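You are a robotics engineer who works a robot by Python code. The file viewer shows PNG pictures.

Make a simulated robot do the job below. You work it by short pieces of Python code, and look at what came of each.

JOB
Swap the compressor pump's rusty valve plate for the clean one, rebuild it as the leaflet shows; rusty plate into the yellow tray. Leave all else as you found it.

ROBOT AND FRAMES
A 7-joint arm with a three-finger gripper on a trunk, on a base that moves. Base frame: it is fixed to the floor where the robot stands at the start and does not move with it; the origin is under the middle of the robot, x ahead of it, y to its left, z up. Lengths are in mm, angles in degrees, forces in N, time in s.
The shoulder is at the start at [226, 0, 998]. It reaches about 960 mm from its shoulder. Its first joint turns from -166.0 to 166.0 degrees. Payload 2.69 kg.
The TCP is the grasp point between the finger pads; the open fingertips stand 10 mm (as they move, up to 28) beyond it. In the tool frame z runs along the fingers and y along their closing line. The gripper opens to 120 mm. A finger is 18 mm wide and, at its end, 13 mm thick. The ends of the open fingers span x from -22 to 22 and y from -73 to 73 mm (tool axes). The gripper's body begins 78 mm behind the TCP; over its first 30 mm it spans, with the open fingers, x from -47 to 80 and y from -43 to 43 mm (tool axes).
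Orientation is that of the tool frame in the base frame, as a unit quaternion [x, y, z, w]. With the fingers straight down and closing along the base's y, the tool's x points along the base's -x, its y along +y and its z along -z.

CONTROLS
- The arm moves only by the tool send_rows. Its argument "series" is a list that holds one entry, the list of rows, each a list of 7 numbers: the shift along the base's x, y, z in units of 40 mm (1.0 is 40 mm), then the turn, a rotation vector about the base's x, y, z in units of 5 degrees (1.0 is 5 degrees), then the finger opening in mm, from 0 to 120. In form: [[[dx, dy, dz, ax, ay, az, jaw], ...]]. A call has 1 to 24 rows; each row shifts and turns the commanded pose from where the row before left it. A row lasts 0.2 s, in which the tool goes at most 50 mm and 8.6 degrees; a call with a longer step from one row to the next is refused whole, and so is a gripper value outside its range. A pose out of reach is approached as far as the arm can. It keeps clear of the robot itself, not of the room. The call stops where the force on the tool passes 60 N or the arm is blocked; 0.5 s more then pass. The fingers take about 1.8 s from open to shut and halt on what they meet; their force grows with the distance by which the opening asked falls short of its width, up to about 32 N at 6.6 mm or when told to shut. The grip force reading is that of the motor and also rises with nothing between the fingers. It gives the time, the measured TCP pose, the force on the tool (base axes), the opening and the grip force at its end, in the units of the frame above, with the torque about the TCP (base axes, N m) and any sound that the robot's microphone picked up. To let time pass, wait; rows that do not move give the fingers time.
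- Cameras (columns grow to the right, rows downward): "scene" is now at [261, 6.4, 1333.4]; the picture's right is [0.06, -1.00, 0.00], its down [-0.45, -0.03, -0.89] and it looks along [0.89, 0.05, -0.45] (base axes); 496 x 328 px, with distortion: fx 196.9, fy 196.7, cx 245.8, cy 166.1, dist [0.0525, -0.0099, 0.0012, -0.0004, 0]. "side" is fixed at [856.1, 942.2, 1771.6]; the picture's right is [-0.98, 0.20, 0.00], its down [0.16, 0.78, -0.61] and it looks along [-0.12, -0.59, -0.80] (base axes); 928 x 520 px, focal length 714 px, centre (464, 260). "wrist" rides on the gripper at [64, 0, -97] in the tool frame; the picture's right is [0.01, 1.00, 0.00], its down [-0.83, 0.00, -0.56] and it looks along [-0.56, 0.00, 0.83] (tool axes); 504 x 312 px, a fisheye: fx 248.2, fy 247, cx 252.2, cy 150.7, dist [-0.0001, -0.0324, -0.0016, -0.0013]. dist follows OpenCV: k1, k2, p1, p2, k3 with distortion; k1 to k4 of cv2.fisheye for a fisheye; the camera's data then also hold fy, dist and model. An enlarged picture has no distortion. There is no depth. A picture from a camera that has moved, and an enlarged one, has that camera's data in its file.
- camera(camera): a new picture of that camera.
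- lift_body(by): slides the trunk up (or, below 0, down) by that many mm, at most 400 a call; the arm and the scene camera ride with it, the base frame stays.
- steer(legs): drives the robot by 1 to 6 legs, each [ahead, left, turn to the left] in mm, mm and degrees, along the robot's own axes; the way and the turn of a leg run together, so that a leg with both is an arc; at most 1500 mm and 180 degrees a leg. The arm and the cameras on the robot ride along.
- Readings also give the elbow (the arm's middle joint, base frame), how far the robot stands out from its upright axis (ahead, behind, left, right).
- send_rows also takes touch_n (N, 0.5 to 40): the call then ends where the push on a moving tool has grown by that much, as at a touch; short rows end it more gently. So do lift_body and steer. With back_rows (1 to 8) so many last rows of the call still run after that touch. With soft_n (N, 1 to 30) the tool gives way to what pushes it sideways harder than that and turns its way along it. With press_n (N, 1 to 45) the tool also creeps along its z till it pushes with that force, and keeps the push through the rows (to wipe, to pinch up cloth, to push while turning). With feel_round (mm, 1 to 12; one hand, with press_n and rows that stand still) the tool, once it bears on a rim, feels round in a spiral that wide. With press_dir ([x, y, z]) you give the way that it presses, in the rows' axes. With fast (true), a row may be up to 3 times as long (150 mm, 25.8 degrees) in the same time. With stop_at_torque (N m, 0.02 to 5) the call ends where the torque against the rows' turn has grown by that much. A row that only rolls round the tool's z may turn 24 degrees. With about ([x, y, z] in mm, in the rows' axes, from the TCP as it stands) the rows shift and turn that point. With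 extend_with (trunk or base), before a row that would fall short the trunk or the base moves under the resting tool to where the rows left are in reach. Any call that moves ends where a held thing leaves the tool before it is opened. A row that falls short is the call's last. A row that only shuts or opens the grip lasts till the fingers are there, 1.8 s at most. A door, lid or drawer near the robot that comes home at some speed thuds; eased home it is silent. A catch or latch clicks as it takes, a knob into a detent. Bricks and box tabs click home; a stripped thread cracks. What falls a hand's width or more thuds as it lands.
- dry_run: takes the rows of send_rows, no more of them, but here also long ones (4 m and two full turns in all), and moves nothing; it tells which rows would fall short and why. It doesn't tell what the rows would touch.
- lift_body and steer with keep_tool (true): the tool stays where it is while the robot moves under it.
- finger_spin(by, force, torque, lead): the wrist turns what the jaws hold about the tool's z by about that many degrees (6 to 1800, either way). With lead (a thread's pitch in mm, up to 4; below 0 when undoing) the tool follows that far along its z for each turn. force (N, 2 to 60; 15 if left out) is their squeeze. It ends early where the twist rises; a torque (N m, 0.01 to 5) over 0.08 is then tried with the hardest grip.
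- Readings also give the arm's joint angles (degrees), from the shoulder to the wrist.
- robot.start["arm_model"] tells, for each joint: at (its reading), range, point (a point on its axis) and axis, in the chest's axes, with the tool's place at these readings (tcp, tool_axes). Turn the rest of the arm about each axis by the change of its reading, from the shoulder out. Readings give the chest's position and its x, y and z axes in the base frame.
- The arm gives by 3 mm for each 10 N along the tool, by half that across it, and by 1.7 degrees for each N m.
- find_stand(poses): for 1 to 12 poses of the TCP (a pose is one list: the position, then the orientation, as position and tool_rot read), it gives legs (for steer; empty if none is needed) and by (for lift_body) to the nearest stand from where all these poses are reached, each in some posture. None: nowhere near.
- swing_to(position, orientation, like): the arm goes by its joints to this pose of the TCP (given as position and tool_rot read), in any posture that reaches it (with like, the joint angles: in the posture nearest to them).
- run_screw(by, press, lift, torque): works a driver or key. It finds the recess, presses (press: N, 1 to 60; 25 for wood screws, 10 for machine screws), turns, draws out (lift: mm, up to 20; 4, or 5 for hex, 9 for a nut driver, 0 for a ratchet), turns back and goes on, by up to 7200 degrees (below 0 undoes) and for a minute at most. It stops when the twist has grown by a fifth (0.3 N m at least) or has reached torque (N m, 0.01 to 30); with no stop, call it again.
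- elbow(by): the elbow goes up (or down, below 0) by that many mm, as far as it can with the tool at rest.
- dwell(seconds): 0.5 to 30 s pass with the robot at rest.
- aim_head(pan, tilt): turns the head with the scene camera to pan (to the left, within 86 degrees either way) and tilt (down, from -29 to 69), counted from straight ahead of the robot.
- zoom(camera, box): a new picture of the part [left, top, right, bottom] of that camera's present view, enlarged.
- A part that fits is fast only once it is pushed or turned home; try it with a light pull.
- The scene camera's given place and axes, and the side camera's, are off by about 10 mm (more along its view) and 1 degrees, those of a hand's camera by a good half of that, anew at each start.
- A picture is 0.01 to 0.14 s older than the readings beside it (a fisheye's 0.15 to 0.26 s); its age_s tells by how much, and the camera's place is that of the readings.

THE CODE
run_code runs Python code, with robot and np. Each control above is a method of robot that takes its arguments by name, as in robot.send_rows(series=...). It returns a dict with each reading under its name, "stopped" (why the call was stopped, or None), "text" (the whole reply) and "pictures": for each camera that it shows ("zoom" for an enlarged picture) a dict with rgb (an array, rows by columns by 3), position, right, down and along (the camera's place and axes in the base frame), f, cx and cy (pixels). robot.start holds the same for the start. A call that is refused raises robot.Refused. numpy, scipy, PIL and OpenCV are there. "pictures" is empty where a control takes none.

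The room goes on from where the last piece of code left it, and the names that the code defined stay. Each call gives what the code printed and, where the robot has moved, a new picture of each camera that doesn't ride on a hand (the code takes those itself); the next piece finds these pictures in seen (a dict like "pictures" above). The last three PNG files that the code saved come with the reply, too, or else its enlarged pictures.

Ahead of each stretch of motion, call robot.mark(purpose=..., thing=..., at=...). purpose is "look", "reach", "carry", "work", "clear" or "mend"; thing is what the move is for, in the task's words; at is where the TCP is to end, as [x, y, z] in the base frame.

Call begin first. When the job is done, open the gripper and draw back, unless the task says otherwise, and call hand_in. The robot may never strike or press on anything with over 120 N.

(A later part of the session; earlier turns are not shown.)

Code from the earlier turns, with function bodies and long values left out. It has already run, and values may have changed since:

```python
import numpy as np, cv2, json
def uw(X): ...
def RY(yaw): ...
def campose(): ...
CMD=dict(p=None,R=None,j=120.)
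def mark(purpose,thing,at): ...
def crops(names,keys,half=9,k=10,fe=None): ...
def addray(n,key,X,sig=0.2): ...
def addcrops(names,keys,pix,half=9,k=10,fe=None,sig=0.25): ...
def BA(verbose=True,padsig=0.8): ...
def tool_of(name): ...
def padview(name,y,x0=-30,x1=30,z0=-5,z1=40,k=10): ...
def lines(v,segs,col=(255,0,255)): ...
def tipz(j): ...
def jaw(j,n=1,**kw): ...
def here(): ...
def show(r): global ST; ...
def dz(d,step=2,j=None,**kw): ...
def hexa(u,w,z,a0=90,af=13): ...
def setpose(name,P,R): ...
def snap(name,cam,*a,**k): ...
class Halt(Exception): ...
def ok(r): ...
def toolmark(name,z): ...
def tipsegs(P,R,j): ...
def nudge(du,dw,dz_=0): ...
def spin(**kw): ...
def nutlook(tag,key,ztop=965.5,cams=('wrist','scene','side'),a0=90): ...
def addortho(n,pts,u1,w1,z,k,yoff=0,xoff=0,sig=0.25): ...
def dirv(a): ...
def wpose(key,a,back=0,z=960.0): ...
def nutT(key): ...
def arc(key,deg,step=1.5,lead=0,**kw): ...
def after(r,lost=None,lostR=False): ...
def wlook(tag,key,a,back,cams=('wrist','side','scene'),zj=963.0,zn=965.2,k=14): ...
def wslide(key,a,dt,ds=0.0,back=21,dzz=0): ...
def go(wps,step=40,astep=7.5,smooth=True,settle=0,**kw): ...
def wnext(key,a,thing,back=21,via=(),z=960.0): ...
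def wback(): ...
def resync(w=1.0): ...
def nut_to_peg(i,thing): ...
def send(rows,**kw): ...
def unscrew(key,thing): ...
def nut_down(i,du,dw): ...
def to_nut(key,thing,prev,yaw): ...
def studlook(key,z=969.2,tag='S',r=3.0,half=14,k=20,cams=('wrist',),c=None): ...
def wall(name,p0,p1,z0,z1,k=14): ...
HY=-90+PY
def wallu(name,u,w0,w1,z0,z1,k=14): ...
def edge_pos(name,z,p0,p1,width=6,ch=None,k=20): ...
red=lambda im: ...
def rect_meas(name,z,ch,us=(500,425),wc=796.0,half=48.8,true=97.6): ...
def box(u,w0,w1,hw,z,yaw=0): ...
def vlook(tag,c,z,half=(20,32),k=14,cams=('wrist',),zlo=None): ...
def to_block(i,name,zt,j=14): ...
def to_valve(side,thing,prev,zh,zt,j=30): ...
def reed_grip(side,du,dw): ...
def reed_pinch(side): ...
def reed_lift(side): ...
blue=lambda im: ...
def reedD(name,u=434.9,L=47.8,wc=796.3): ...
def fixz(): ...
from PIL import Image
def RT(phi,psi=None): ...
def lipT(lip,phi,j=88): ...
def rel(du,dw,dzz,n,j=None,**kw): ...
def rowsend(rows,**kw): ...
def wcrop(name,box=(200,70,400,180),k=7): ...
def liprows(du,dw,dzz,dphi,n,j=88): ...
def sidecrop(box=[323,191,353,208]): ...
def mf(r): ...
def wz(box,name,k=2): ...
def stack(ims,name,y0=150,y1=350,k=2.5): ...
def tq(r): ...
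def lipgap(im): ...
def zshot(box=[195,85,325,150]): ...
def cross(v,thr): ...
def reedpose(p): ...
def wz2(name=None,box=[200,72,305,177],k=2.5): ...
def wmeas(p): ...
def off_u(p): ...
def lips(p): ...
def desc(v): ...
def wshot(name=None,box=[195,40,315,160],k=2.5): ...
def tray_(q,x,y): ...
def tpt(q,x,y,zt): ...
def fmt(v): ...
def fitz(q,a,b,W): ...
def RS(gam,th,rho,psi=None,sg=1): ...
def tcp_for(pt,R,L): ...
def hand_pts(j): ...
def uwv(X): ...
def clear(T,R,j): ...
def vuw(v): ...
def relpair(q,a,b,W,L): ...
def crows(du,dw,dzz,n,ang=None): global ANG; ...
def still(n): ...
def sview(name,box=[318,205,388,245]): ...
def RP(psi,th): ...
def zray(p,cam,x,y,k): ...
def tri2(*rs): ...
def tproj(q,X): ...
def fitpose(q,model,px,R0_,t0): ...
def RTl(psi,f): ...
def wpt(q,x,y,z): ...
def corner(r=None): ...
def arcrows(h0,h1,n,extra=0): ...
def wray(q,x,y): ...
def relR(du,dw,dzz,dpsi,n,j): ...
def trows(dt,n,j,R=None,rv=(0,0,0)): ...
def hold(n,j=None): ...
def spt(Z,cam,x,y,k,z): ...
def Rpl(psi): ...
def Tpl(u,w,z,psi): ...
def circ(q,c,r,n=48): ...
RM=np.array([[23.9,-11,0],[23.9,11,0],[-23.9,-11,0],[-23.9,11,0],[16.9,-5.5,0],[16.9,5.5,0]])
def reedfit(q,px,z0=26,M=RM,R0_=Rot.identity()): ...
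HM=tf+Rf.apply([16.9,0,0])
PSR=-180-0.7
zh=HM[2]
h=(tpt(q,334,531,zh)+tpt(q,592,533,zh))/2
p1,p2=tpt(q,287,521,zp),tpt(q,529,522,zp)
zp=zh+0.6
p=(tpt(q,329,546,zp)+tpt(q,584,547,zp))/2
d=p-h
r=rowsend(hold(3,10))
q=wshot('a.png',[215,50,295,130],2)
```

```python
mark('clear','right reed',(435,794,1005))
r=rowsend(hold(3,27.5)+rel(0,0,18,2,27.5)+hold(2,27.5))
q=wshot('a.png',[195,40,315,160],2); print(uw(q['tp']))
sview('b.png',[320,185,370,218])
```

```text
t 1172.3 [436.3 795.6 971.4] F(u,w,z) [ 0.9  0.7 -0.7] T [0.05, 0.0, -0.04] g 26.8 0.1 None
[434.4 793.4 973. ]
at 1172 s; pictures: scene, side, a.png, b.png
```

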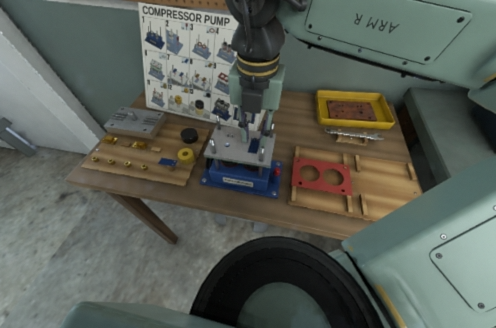

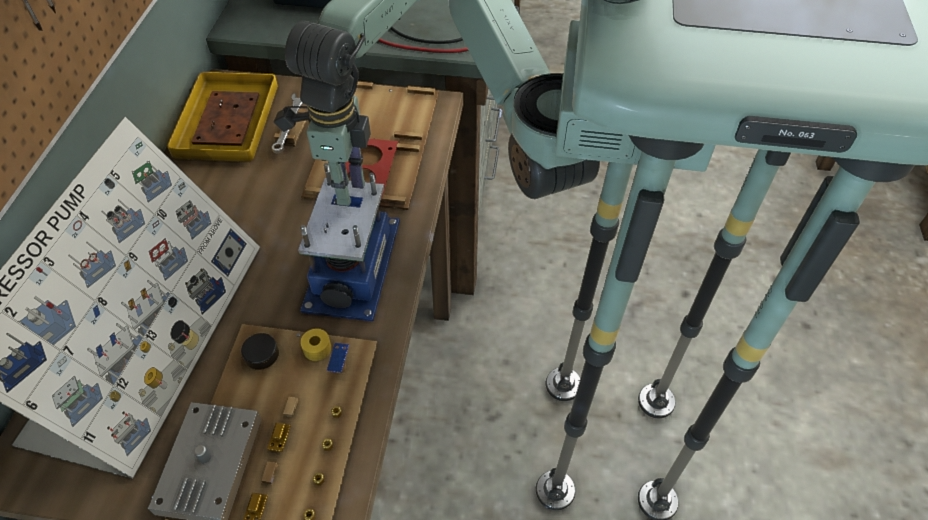

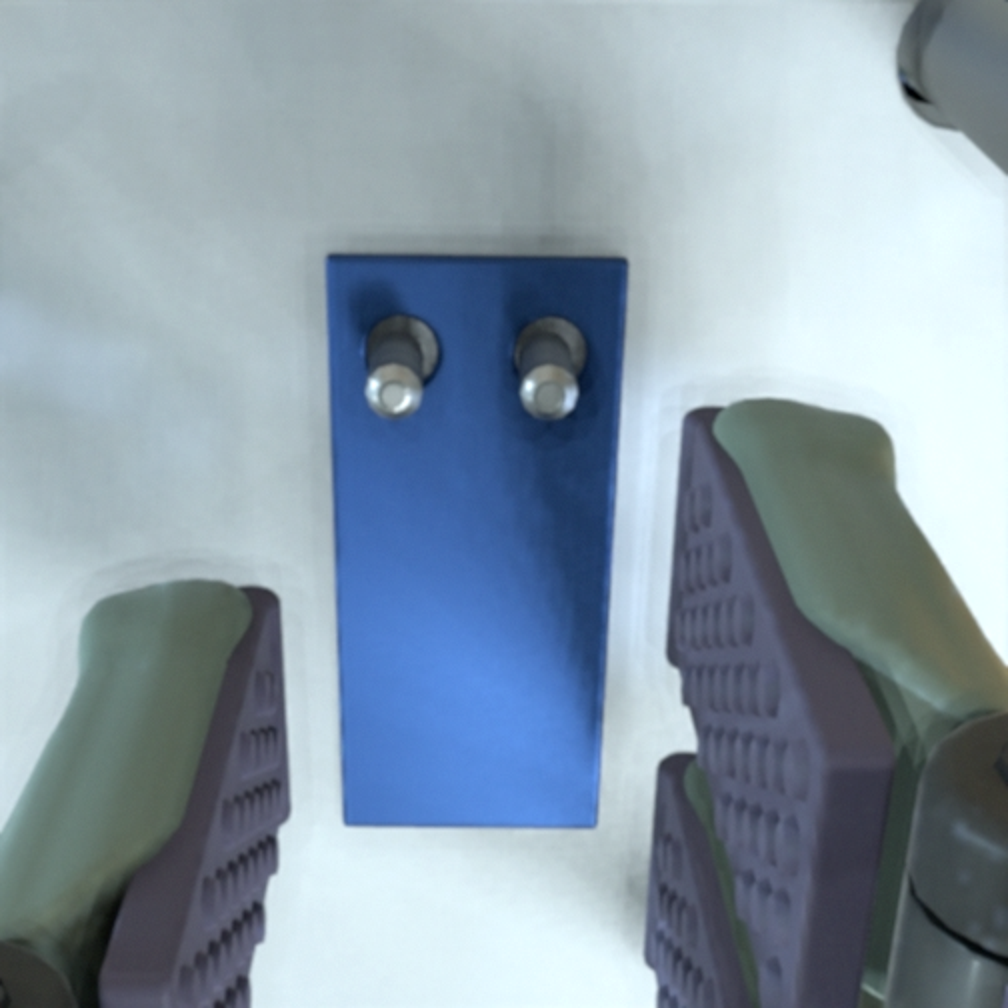

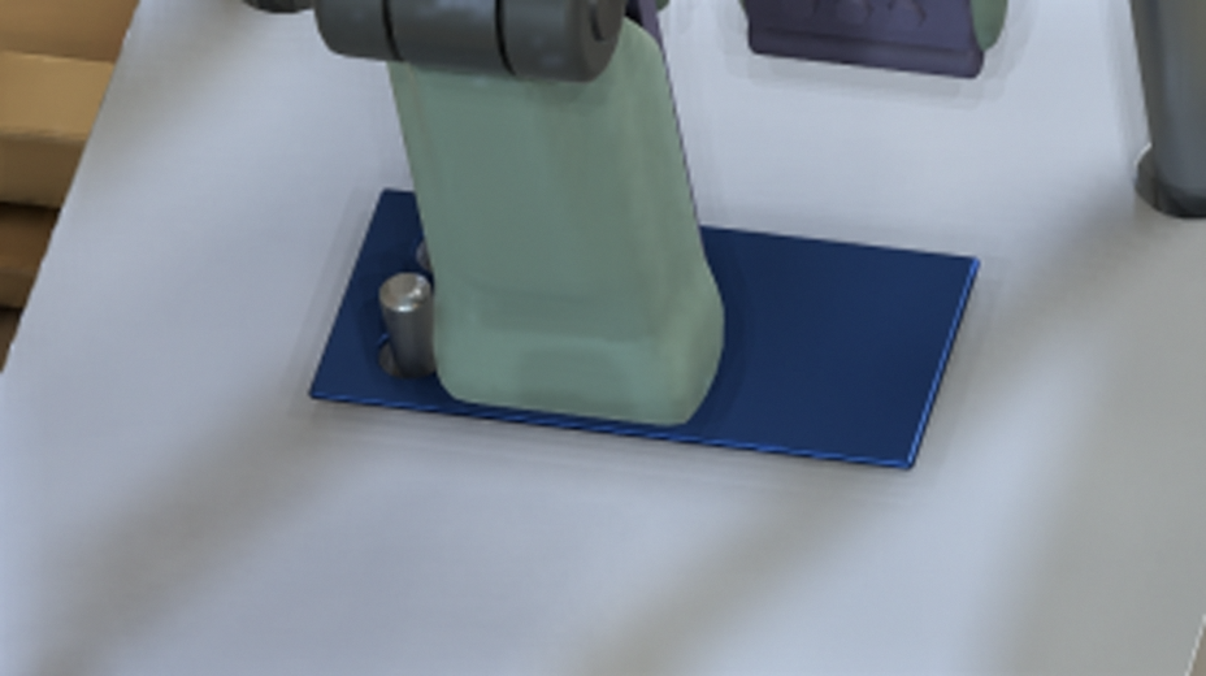

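```python
def enh(p,name,k=2):
    a=p['rgb'].astype(float); g=a.mean(2)
    import scipy.ndimage as ndi
    h=ndi.gaussian_filter(g,1.0)-ndi.gaussian_filter(g,14)
    Image.fromarray(np.clip(128+h*22,0,255).astype(np.uint8)).resize((int(a.shape[1]*k),int(a.shape[0]*k)),Image.BICUBIC).save(name)
def avgzoom(box,n=12):
    ps=[robot.zoom(camera='wrist',box=box)['pictures']['zoom'] for i in range(n)]
    p=dict(ps[-1]); p['rgb']=np.mean([x['rgb'].astype(float) for x in ps],0); return p
p=avgzoom([212,62,292,142],10); enh(p,'a.png')
p2=robot.zoom(camera='wrist',box=[230,62,276,100])['pictures']['zoom']; Image.fromarray(p2['rgb']).resize((1008,1008),Image.BICUBIC).save('b.png')
```

```text
at 1172 s; pictures: a.png, b.png
```

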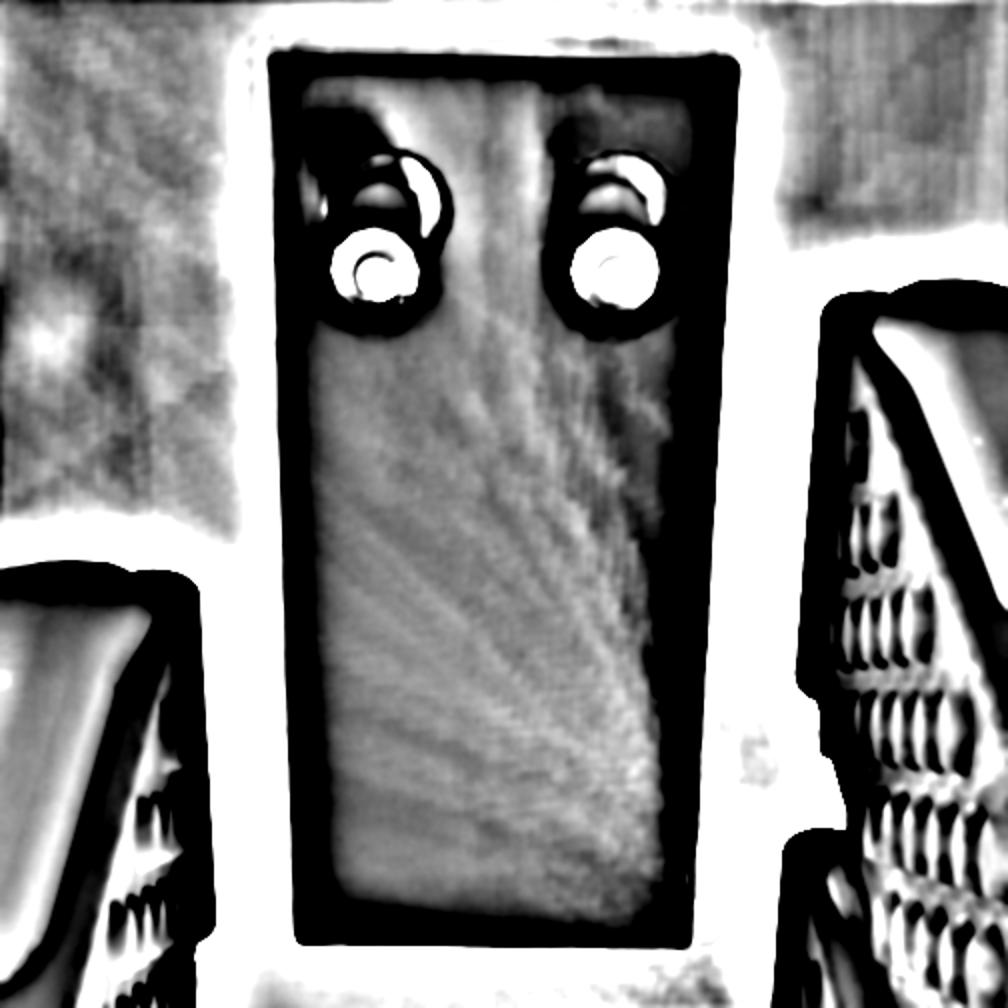

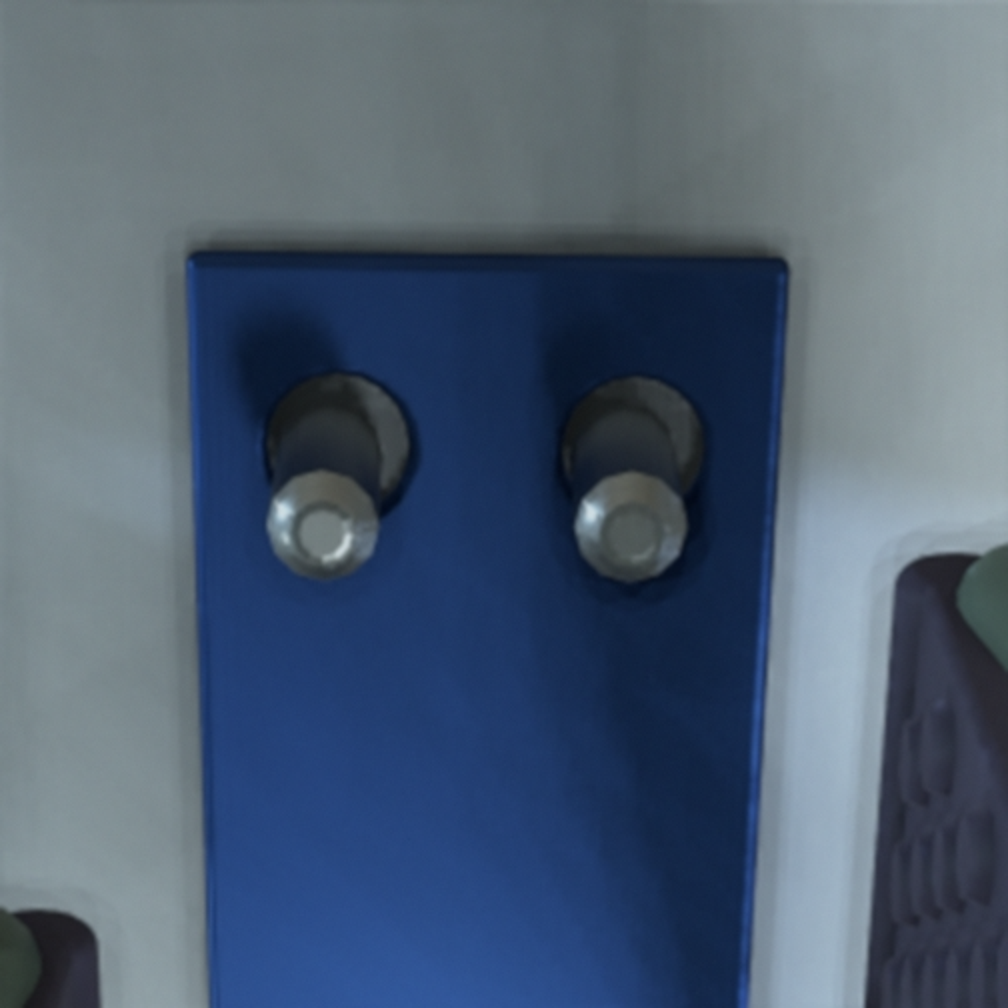

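```python
CMD['R']=RY(PSR); CMD['j']=27.5
mark('reach','left reed',(669,767.8,865))
wps=[((435,793.5,1002),RY(PSR),27.5,25),((465,790,1014),RY(-172),31,40),((600,775,1008),RY(-120),31,42),((662,768.5,945),RY(-93),31,35),((669,767.8,905),RY(HY),31,22),((669,767.8,885),RY(HY),31,12)]
r=go(wps,astep=8,settle=3)
q=wshot('a.png',[195,40,315,160],2); print(uw(q['tp']))
```

```text
t1177.2 read [667.7, 766.1, 886.2] F [-0.9, 0.0, -0.5] T [0.01, 0.03, 0.0] g 30.7 0.1 J [13, 104, -79, 117, -73, 94, 16]
    mean force: [0.17, -0.12, -0.03]
    est [667.69, 766.77, 886.1] rot [0.03, 0.07, -90.59] resid [-1.8, -1.4, 1.5] [-0.05, 0.11, -0.38]
[666.6 766.6 886.9]
at 1177 s; pictures: scene, side, a.png
```

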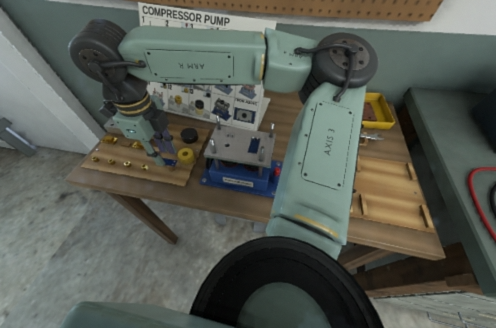

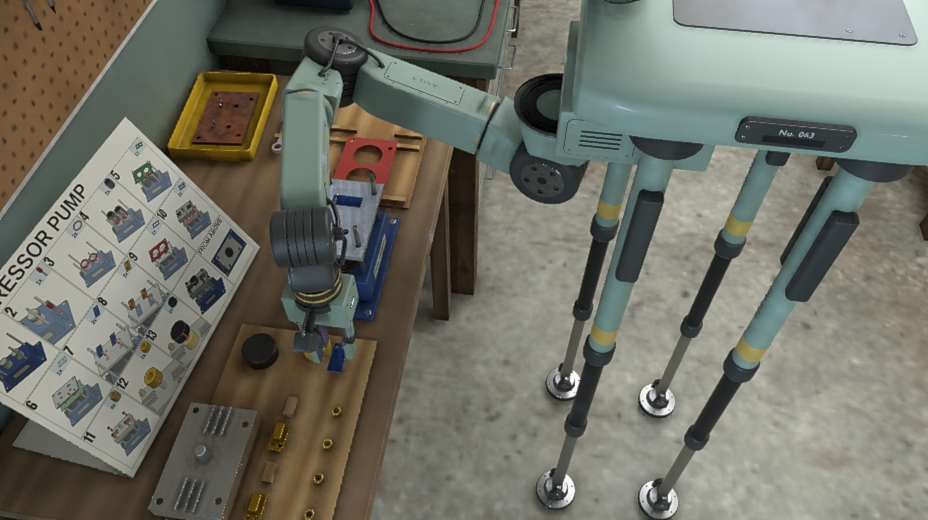

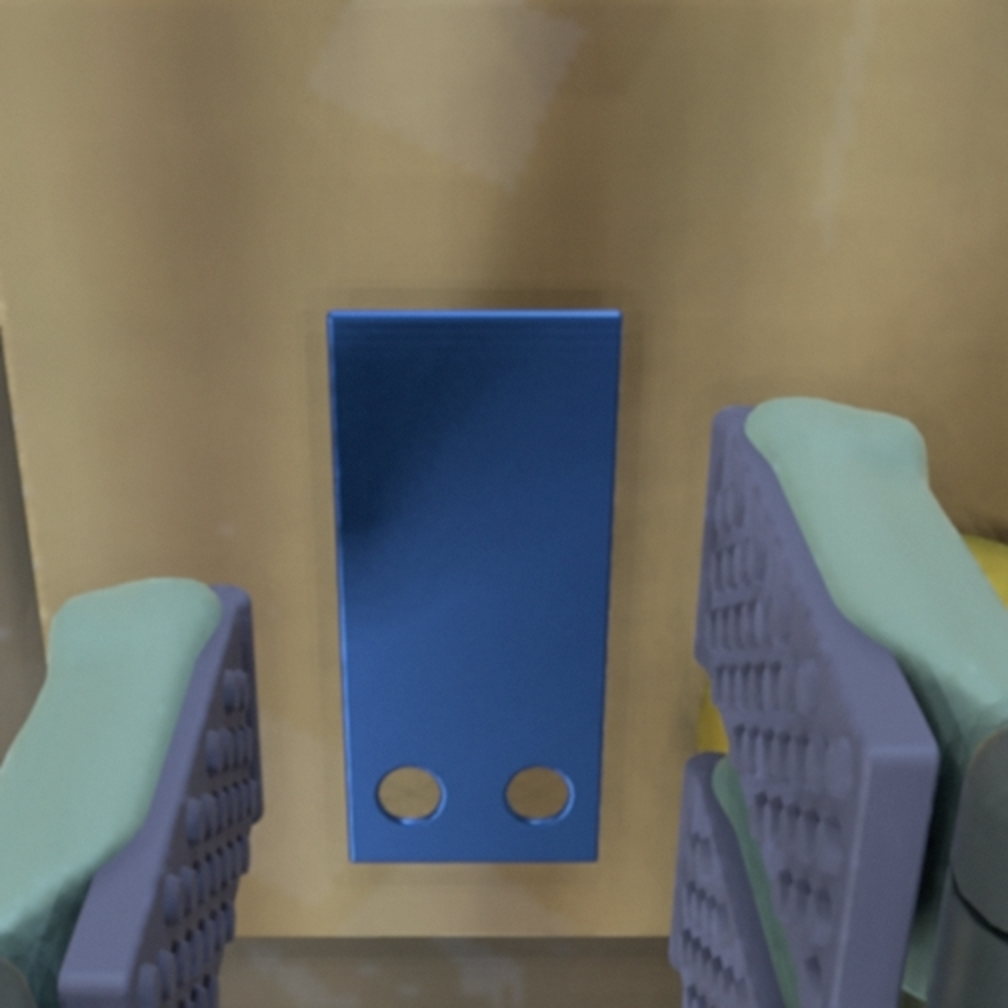

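```python
RM2=RM.copy(); RM2[4:,0]*=-1
Rf,tf=reedfit(q,[(327,314),(623,314),(350,861),(598,861),(411,796),(540,796)],48,M=RM2)
r=rowsend(trows([tf[0]+2,tf[1],tf[2]-25.5-4],3,31)+trows([0,0,4],3,31),touch_n=3)
r=rowsend(hold(4,10)); print(mf(r))
q=wshot('a.png',[195,50,315,180],2)
```

```text
rot [-0.3 -0.2 -0.4] t [-2.2  0.2 48.3] e 2.3
t 1178.9 [668.3 765.9 864. ] F(u,w,z) [-0.2 -0.8 -1.1] T [-0.02, -0.02, -0.01] g 30.7 0.0 None
t 1180.5 [668.4 765.9 863.9] F(u,w,z) [-1.  -0.2  0.5] T [0.0, -0.03, -0.01] g 22.2 32.6 None
[-0.   0.1 -0. ]
at 1181 s; pictures: scene, side, a.png
```

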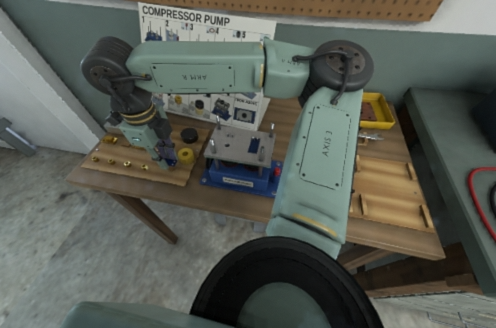

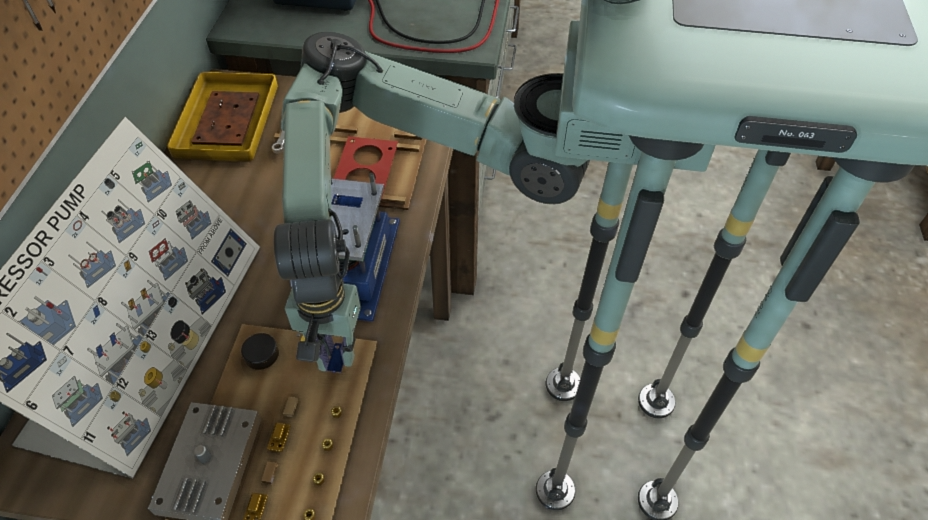

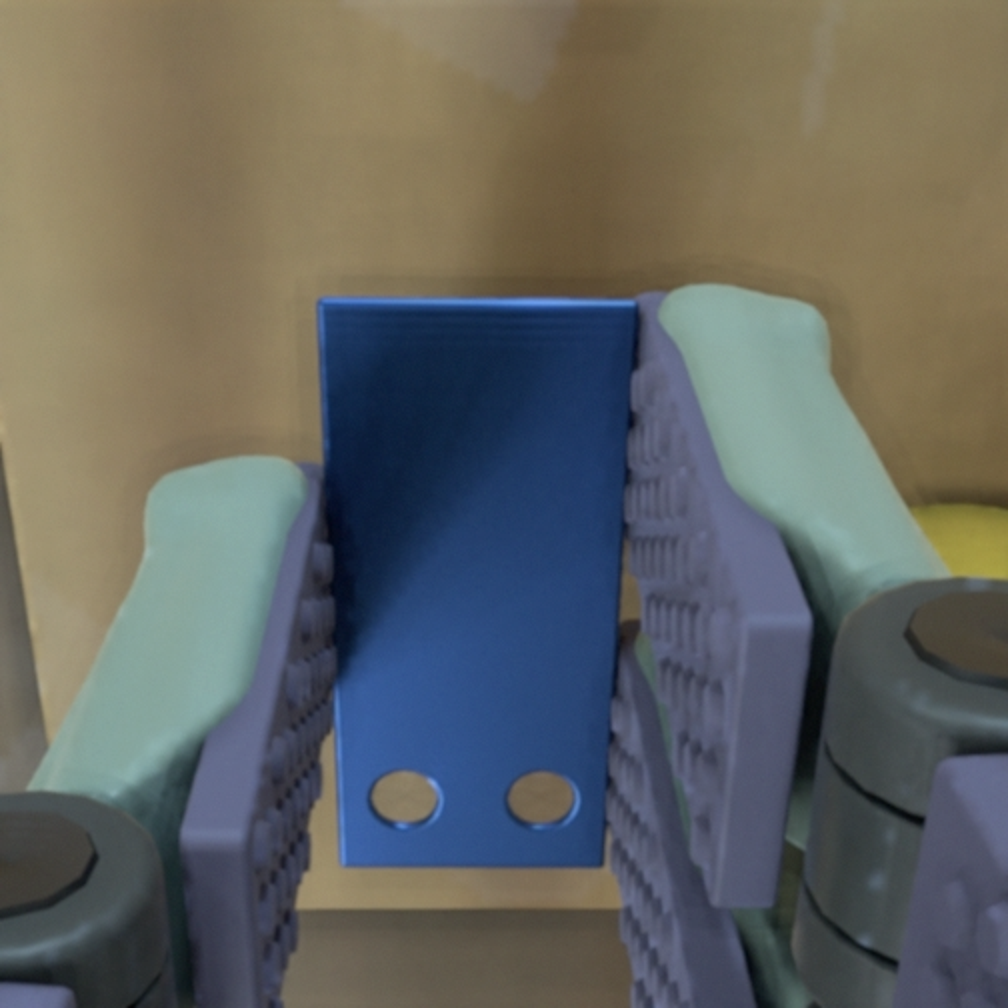

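```python
Rf,tf=reedfit(q,[(319,303),(638,306),(341,866),(602,866),(406,800),(543,800)],26,M=RM2)
HM=tf+Rf.apply([-16.9,0,0]); PSL=-0.7
T=tcp_for((496.6,813.6,939.3),RY(PSL),HM); print(HM,T, clear((T[0],T[1],955.5),RY(PSL),28))
CMD['R']=RY(HY); CMD['j']=10
mark('carry','left reed',(T[0],T[1],956))
wps=[((668,766,885),RY(HY),10,10),((655,769,945),RY(-82),10,28),((595,781,1010),RY(-48),10,30),((515,792,1013),RY(-7),10,30),((T[0],T[1],1000),RY(PSL),10,20),((T[0],T[1],975),RY(PSL),10,14),(T,RY(PSL),10,6)]
r=go(wps,astep=8,settle=3)
q=wshot('a.png',[215,110,295,190],2); print(uw(q['tp']))
sview('b.png',[310,205,370,250])
```

```text
rot [ 0.2 -0.7  0.2] t [-2.8 -0.1 26.4] e 2.15
[-19.7  -0.2  26.2] (np.float64(496.99219394027483), np.float64(793.932589805315), np.float64(965.4904504005644)) (7.5, -0.3)
t1185.7 read [496.0, 794.8, 966.1] F [-0.2, 0.6, 0.4] T [0.04, 0.02, 0.02] g 22.2 31.8 J [44, 107, -64, 125, -60, 101, -92]
    est [496.17, 794.24, 966.17] rot [0.03, 0.07, -0.84] resid [-1.2, 0.4, -0.7] [0.05, 0.13, -0.24]
t1186.6 read [496.6, 794.6, 965.3] F [-0.5, -0.2, -0.9] T [-0.01, 0.03, 0.05] g 22.2 32.2 J [44, 107, -64, 125, -61, 100, -92]
    mean force: [0.21, 0.22, -0.13]
    est [496.23, 794.51, 965.22] rot [0.03, 0.08, -0.88] resid [0.1, 0.6, 0.5] [0.01, 0.02, -0.1]
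[496.  795.1 965.7]
at 1187 s; pictures: scene, side, a.png, b.png
```

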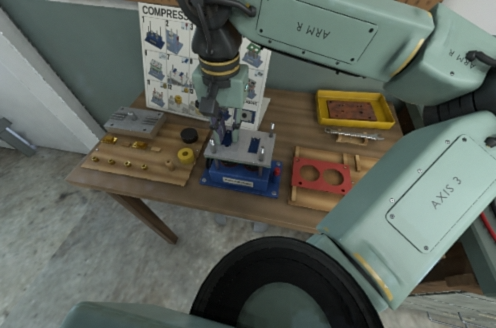

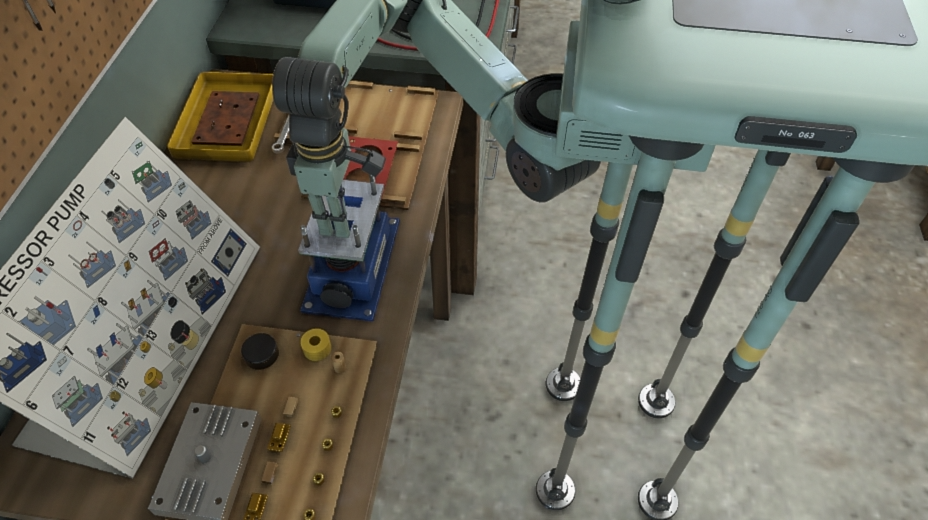

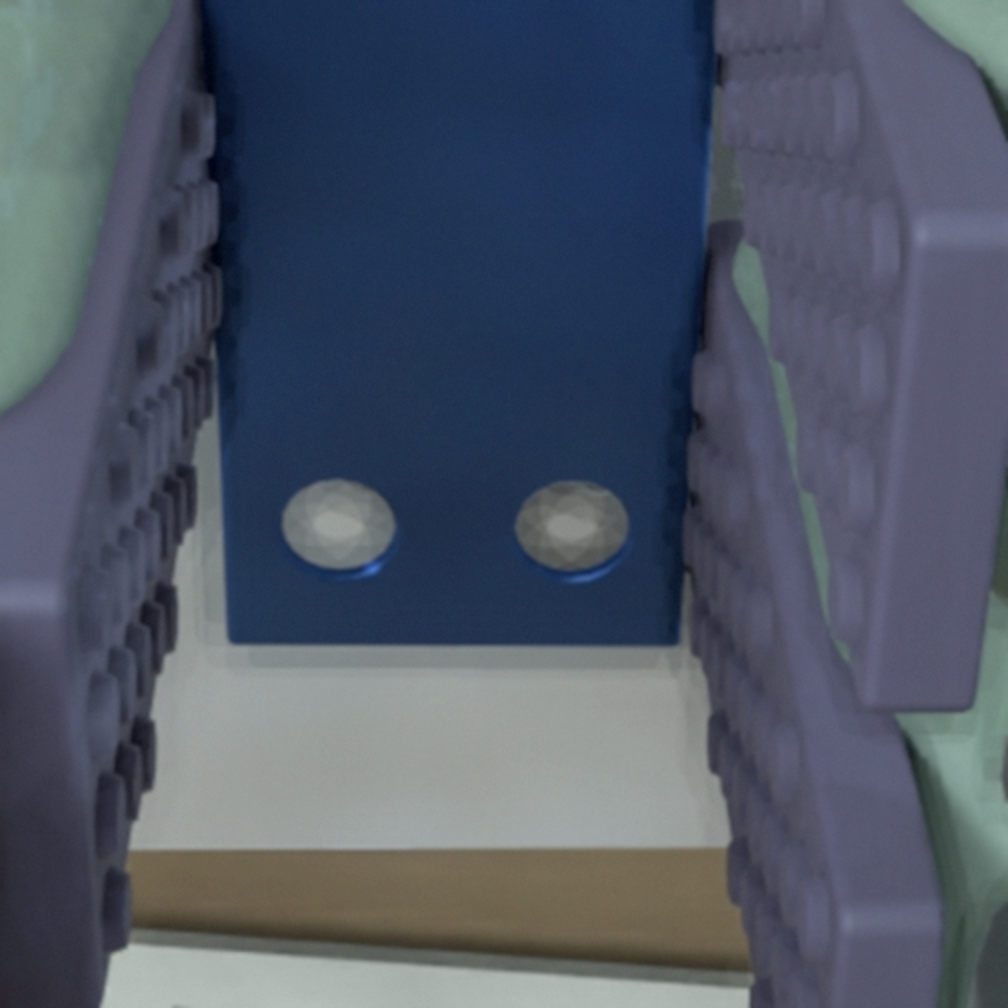

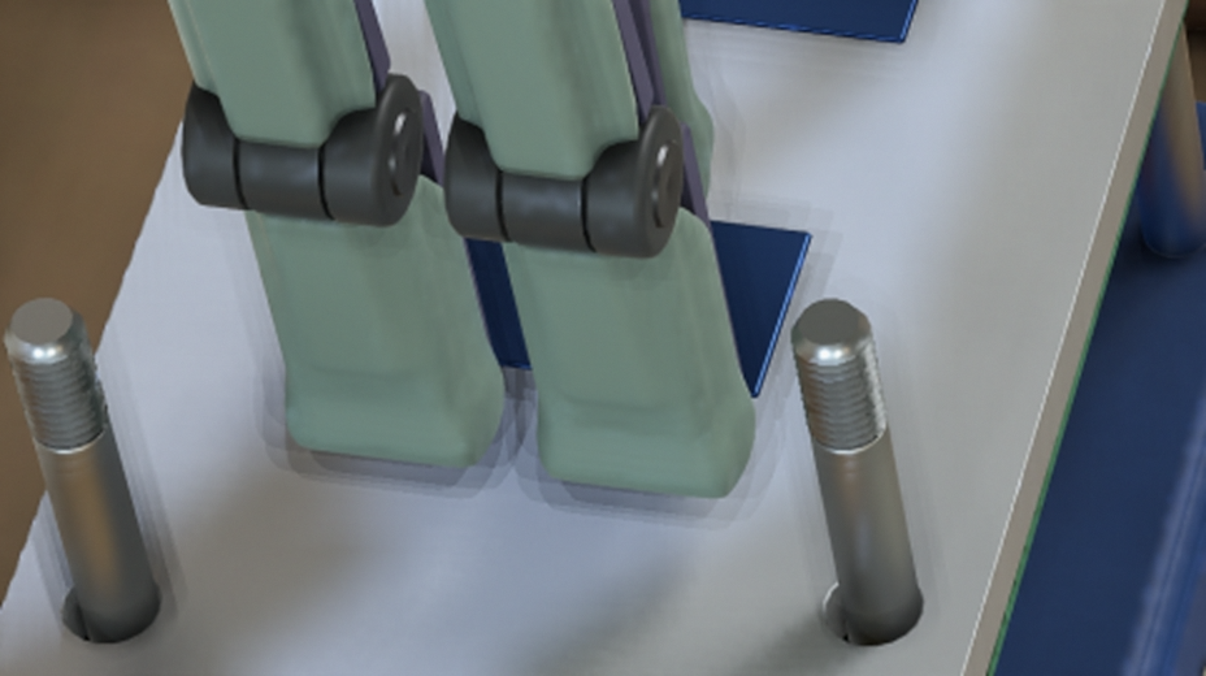

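```python
zh=HM[2]; h=(tpt(q,339,529,zh)+tpt(q,573,531,zh))/2
zpl=q['tp'][2]-925.3
e_=tpt(q,430,849,zpl); s_=tpt(q,597,488,zpl-9); print('holes',h,'edge',e_,'-> pins x',e_[0]+32.2,'sliver',s_,'-> pin',s_[0]+2,s_[1]-5.5)
d=np.array([((e_[0]+32.2)+(s_[0]+2))/2-h[0], s_[1]-5.5-h[1], zpl-10-zh]); print(d)
r=rowsend(trows([d[0],d[1],d[2]-2.0],3,10,R=RY(PSL))+hold(3,10))
q=wshot('a.png',[215,110,295,190],2); print(uw(q['tp']))
```

```text
holes [-19.9  -0.2  26.2] edge [-51.9  -1.4  40.4] -> pins x -19.678314956218763 sliver [-21.    6.8  31.4] -> pin -18.98461129968154 1.313686361134165
[0.6 1.5 4.3]
t 1187.9 [497.3 794.2 961.7] F(u,w,z) [-0.5 -1.   0.1] T [0.04, 0.01, -0.02] g 22.2 31.5 None
[497.9 793.1 963. ]
at 1188 s; pictures: scene, side, a.png
```

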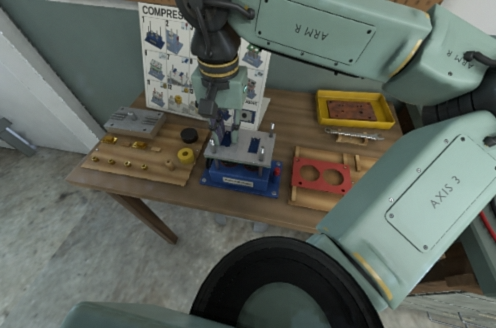

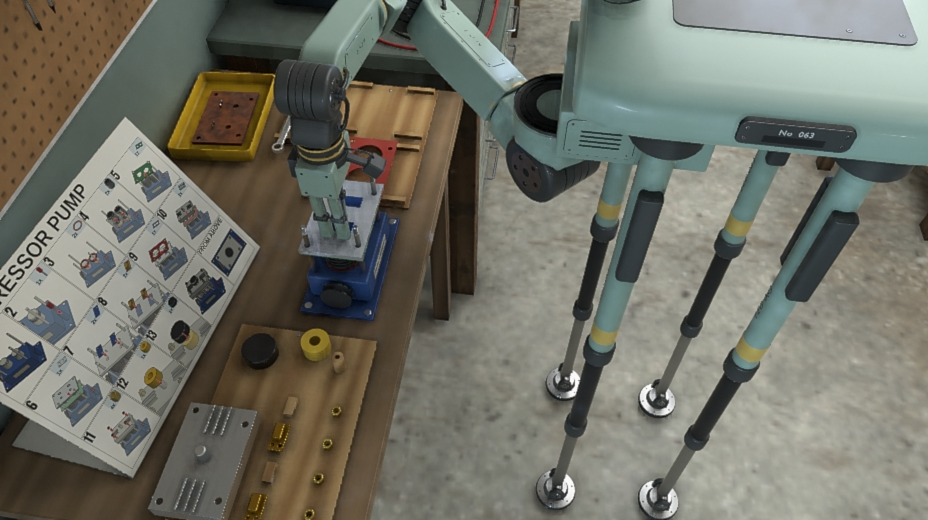

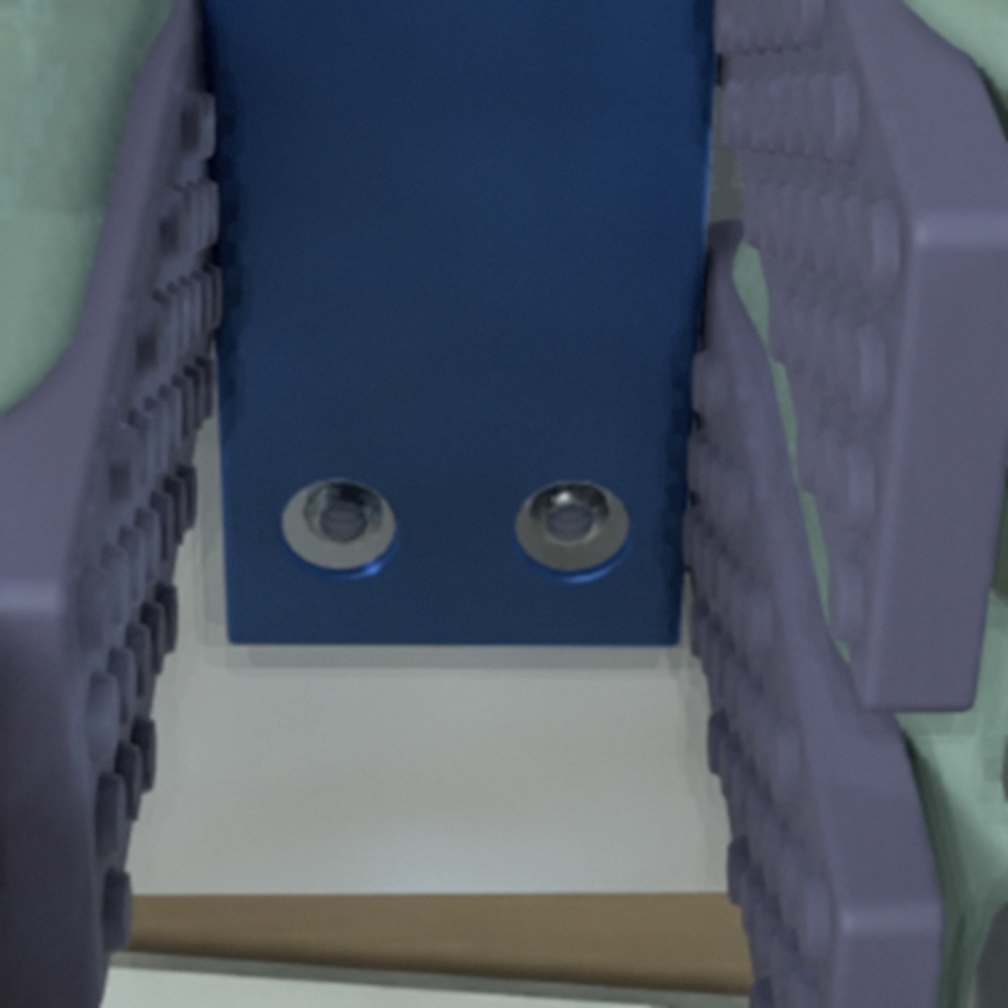

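```python
zp=zh+2.3
p=(tpt(q,343,522,zp)+tpt(q,571,522,zp))/2; d=p-h; print(d)
r=rowsend(trows([d[0],d[1],0.5],2,10,R=RY(PSL))+trows([0,0,9],10,10,R=RY(PSL)),touch_n=3)
r=rowsend(hold(3,10)); print(mf(r))
q=wshot('a.png',[215,110,295,190],2); print(uw(q['tp']))
```

```text
[-1.1  0.1  2.3]
t 1190.0 [499.  795.4 960.3] F(u,w,z) [-1.3  0.9  1.4] T [0.0, -0.02, -0.03] g 22.2 32.0 stopped in row 8: the force on the tool changed by as much as was asked; the commanded pose now lies on the row's line, as far along as the tool got
t 1190.7 [499.  795.4 960.3] F(u,w,z) [-0.4  0.8  0.9] T [0.0, 0.01, 0.01] g 22.2 32.1 None
[-0.   0.2  0.6]
[497.8 794.8 959.1]
at 1191 s; pictures: scene, side, a.png
```

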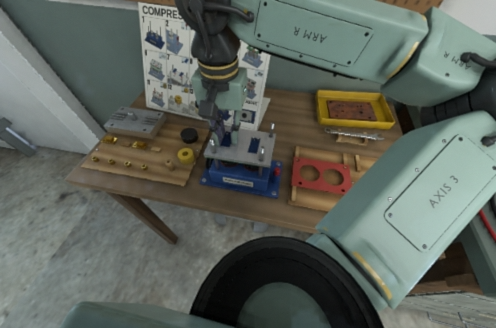

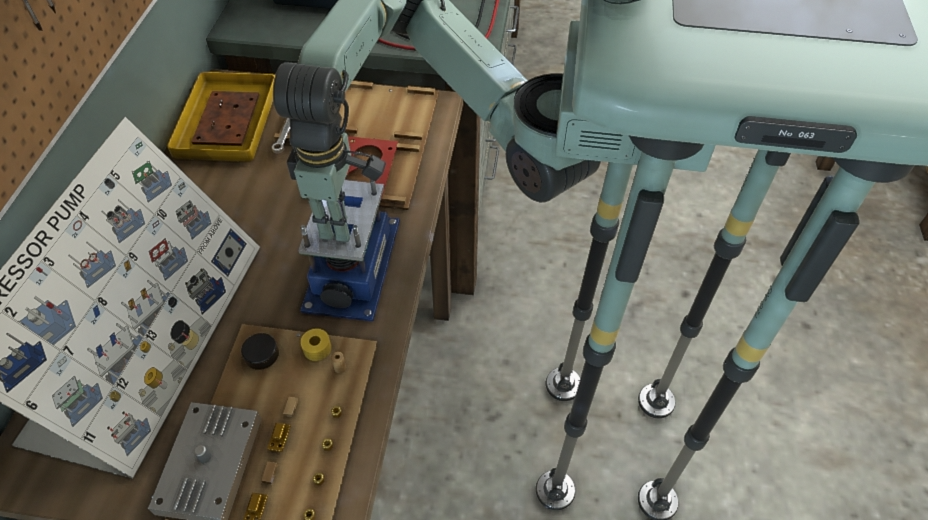

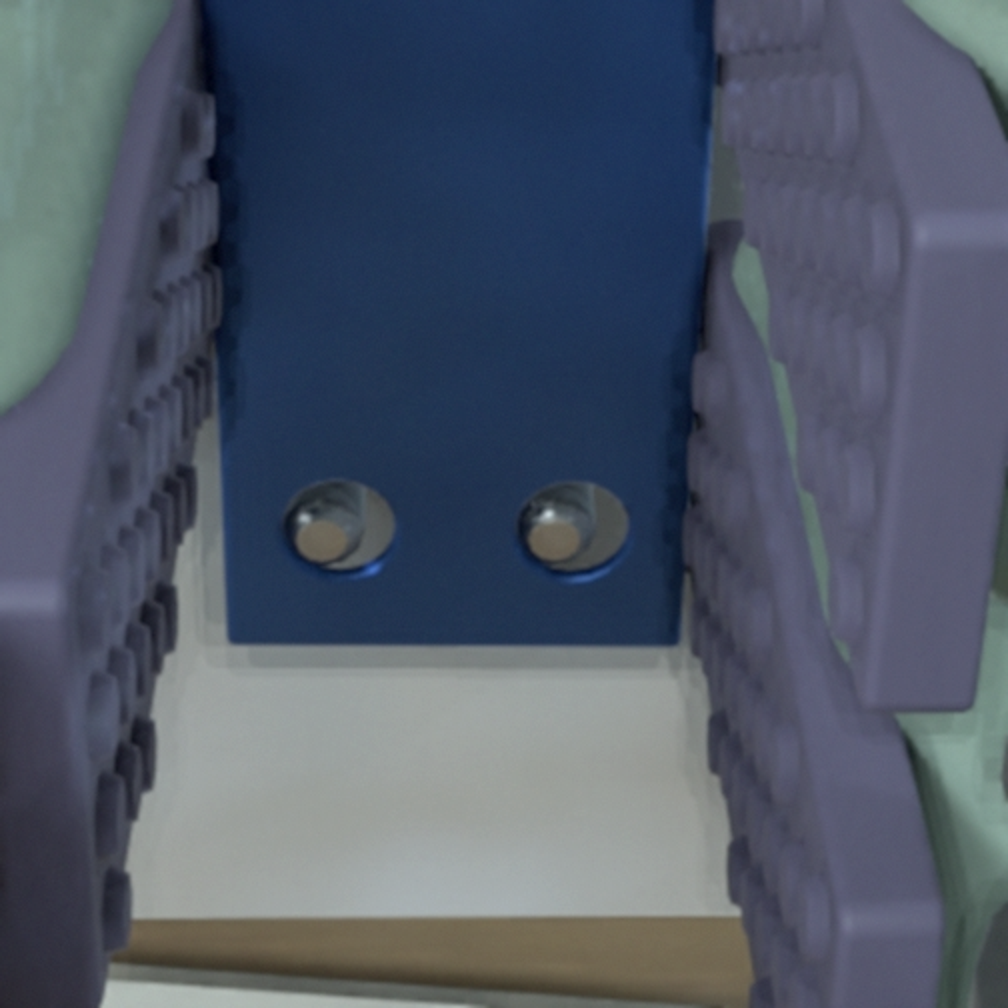

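```python
zp=zh+0.2
p=(tpt(q,322,541,zp)+tpt(q,554,542,zp))/2; d=p-h; print(d)
r=rowsend(trows([d[0]*0.8,d[1],0],2,10,R=RY(PSL))+trows([0,0,6.5],8,10,R=RY(PSL)),touch_n=3)
r=rowsend(hold(3,10)); print(mf(r))
q=wshot('a.png',[215,110,295,190],2); print(uw(q['tp']))
```

```text
[-0.8 -0.9  0.2]
t 1193.5 [498.2 795.  955.6] F(u,w,z) [0.2 0.8 1.1] T [0.0, 0.02, -0.02] g 22.2 32.3 stopped in row 10: the force on the tool changed by as much as was asked; the commanded pose now lies on the row's line, as far along as the tool got
t 1194.2 [498.2 795.  955.6] F(u,w,z) [0.3 0.6 0.1] T [0.01, 0.02, -0.01] g 22.2 31.1 None
[-0.1  0.2 -0.1]
[496.9 795.5 956. ]
at 1194 s; pictures: scene, side, a.png
```

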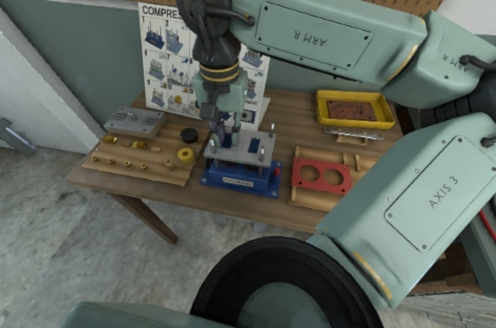

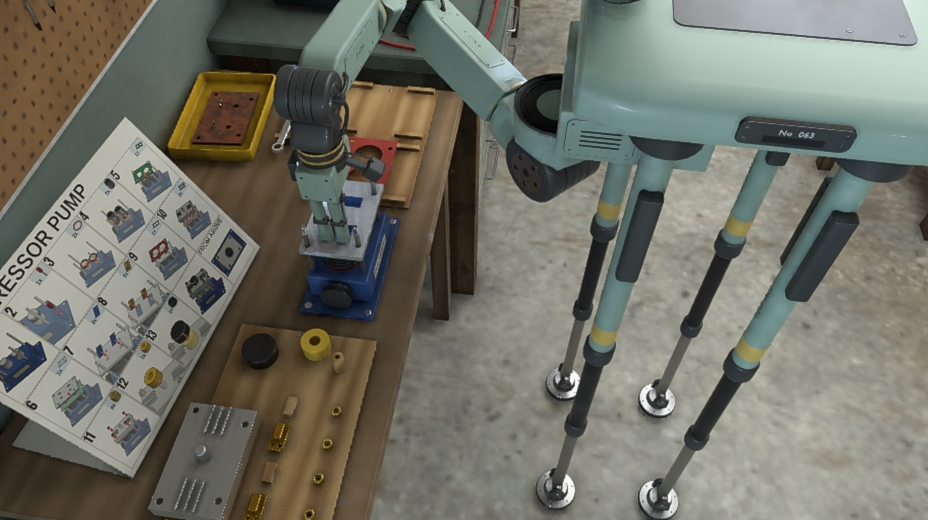

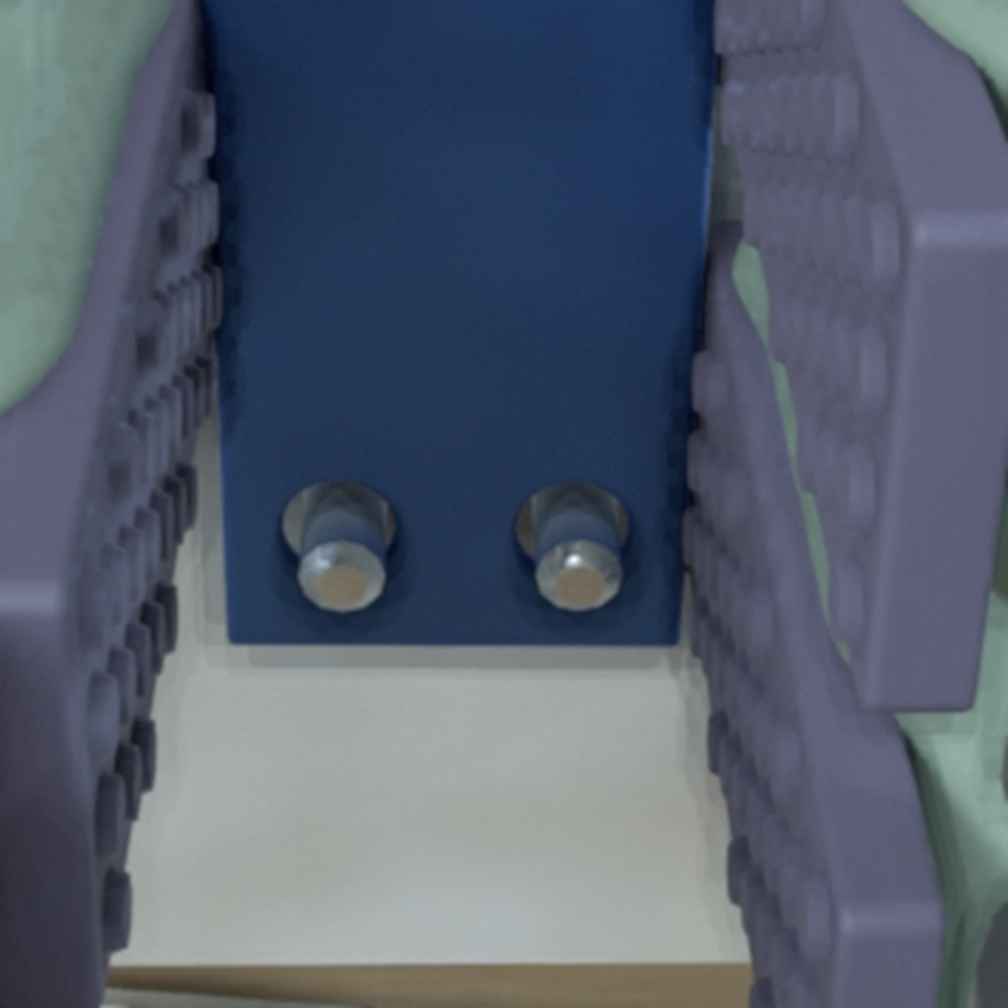

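```python
mark('clear','left reed',(497,795,1005))
r=rowsend(hold(3,27.5)+rel(0,0,22,2,27.5)+hold(2,27.5))
q=wshot('a.png',[195,50,315,170],2); print(uw(q['tp']))
CMD['R']=RY(PSL); CMD['j']=27.5
mark('reach','brass stop',(787,824,842))
wps=[((497,795,1003),RY(PSL),27.5,25),((528,798,1014),RY(-8),30,40),((660,812,1005),RY(-58),30,44),((768,822,925),RY(-87),30,40),((787,824,882),RY(HY),30,24),((787,824,863),RY(HY),30,12)]
r=go(wps,astep=8,settle=3)
q=wshot('c.png',[195,40,315,160],2); print(uw(q['tp']))
sview('b.png',[295,175,385,262])
```

```text
t 1196.0 [498.5 793.4 975.9] F(u,w,z) [-0.4  0.4  0.3] T [0.0, 0.04, -0.02] g 26.7 0.1 None
[496.8 794.6 975.4]
t1200.7 read [785.3, 827.4, 864.8] F [-1.0, 0.0, -0.1] T [0.03, 0.01, 0.01] g 29.8 0.2 J [-5, 106, -91, 91, -74, 89, 5]
    mean force: [-0.15, 0.22, 0.03]
    est [785.68, 825.92, 863.68] rot [-0.0, 0.04, -90.39] resid [-1.9, 2.8, 1.0] [-0.05, 0.05, -0.04]
[784.8 826.2 863.2]
at 1201 s; pictures: scene, side, a.png, c.png, b.png
```

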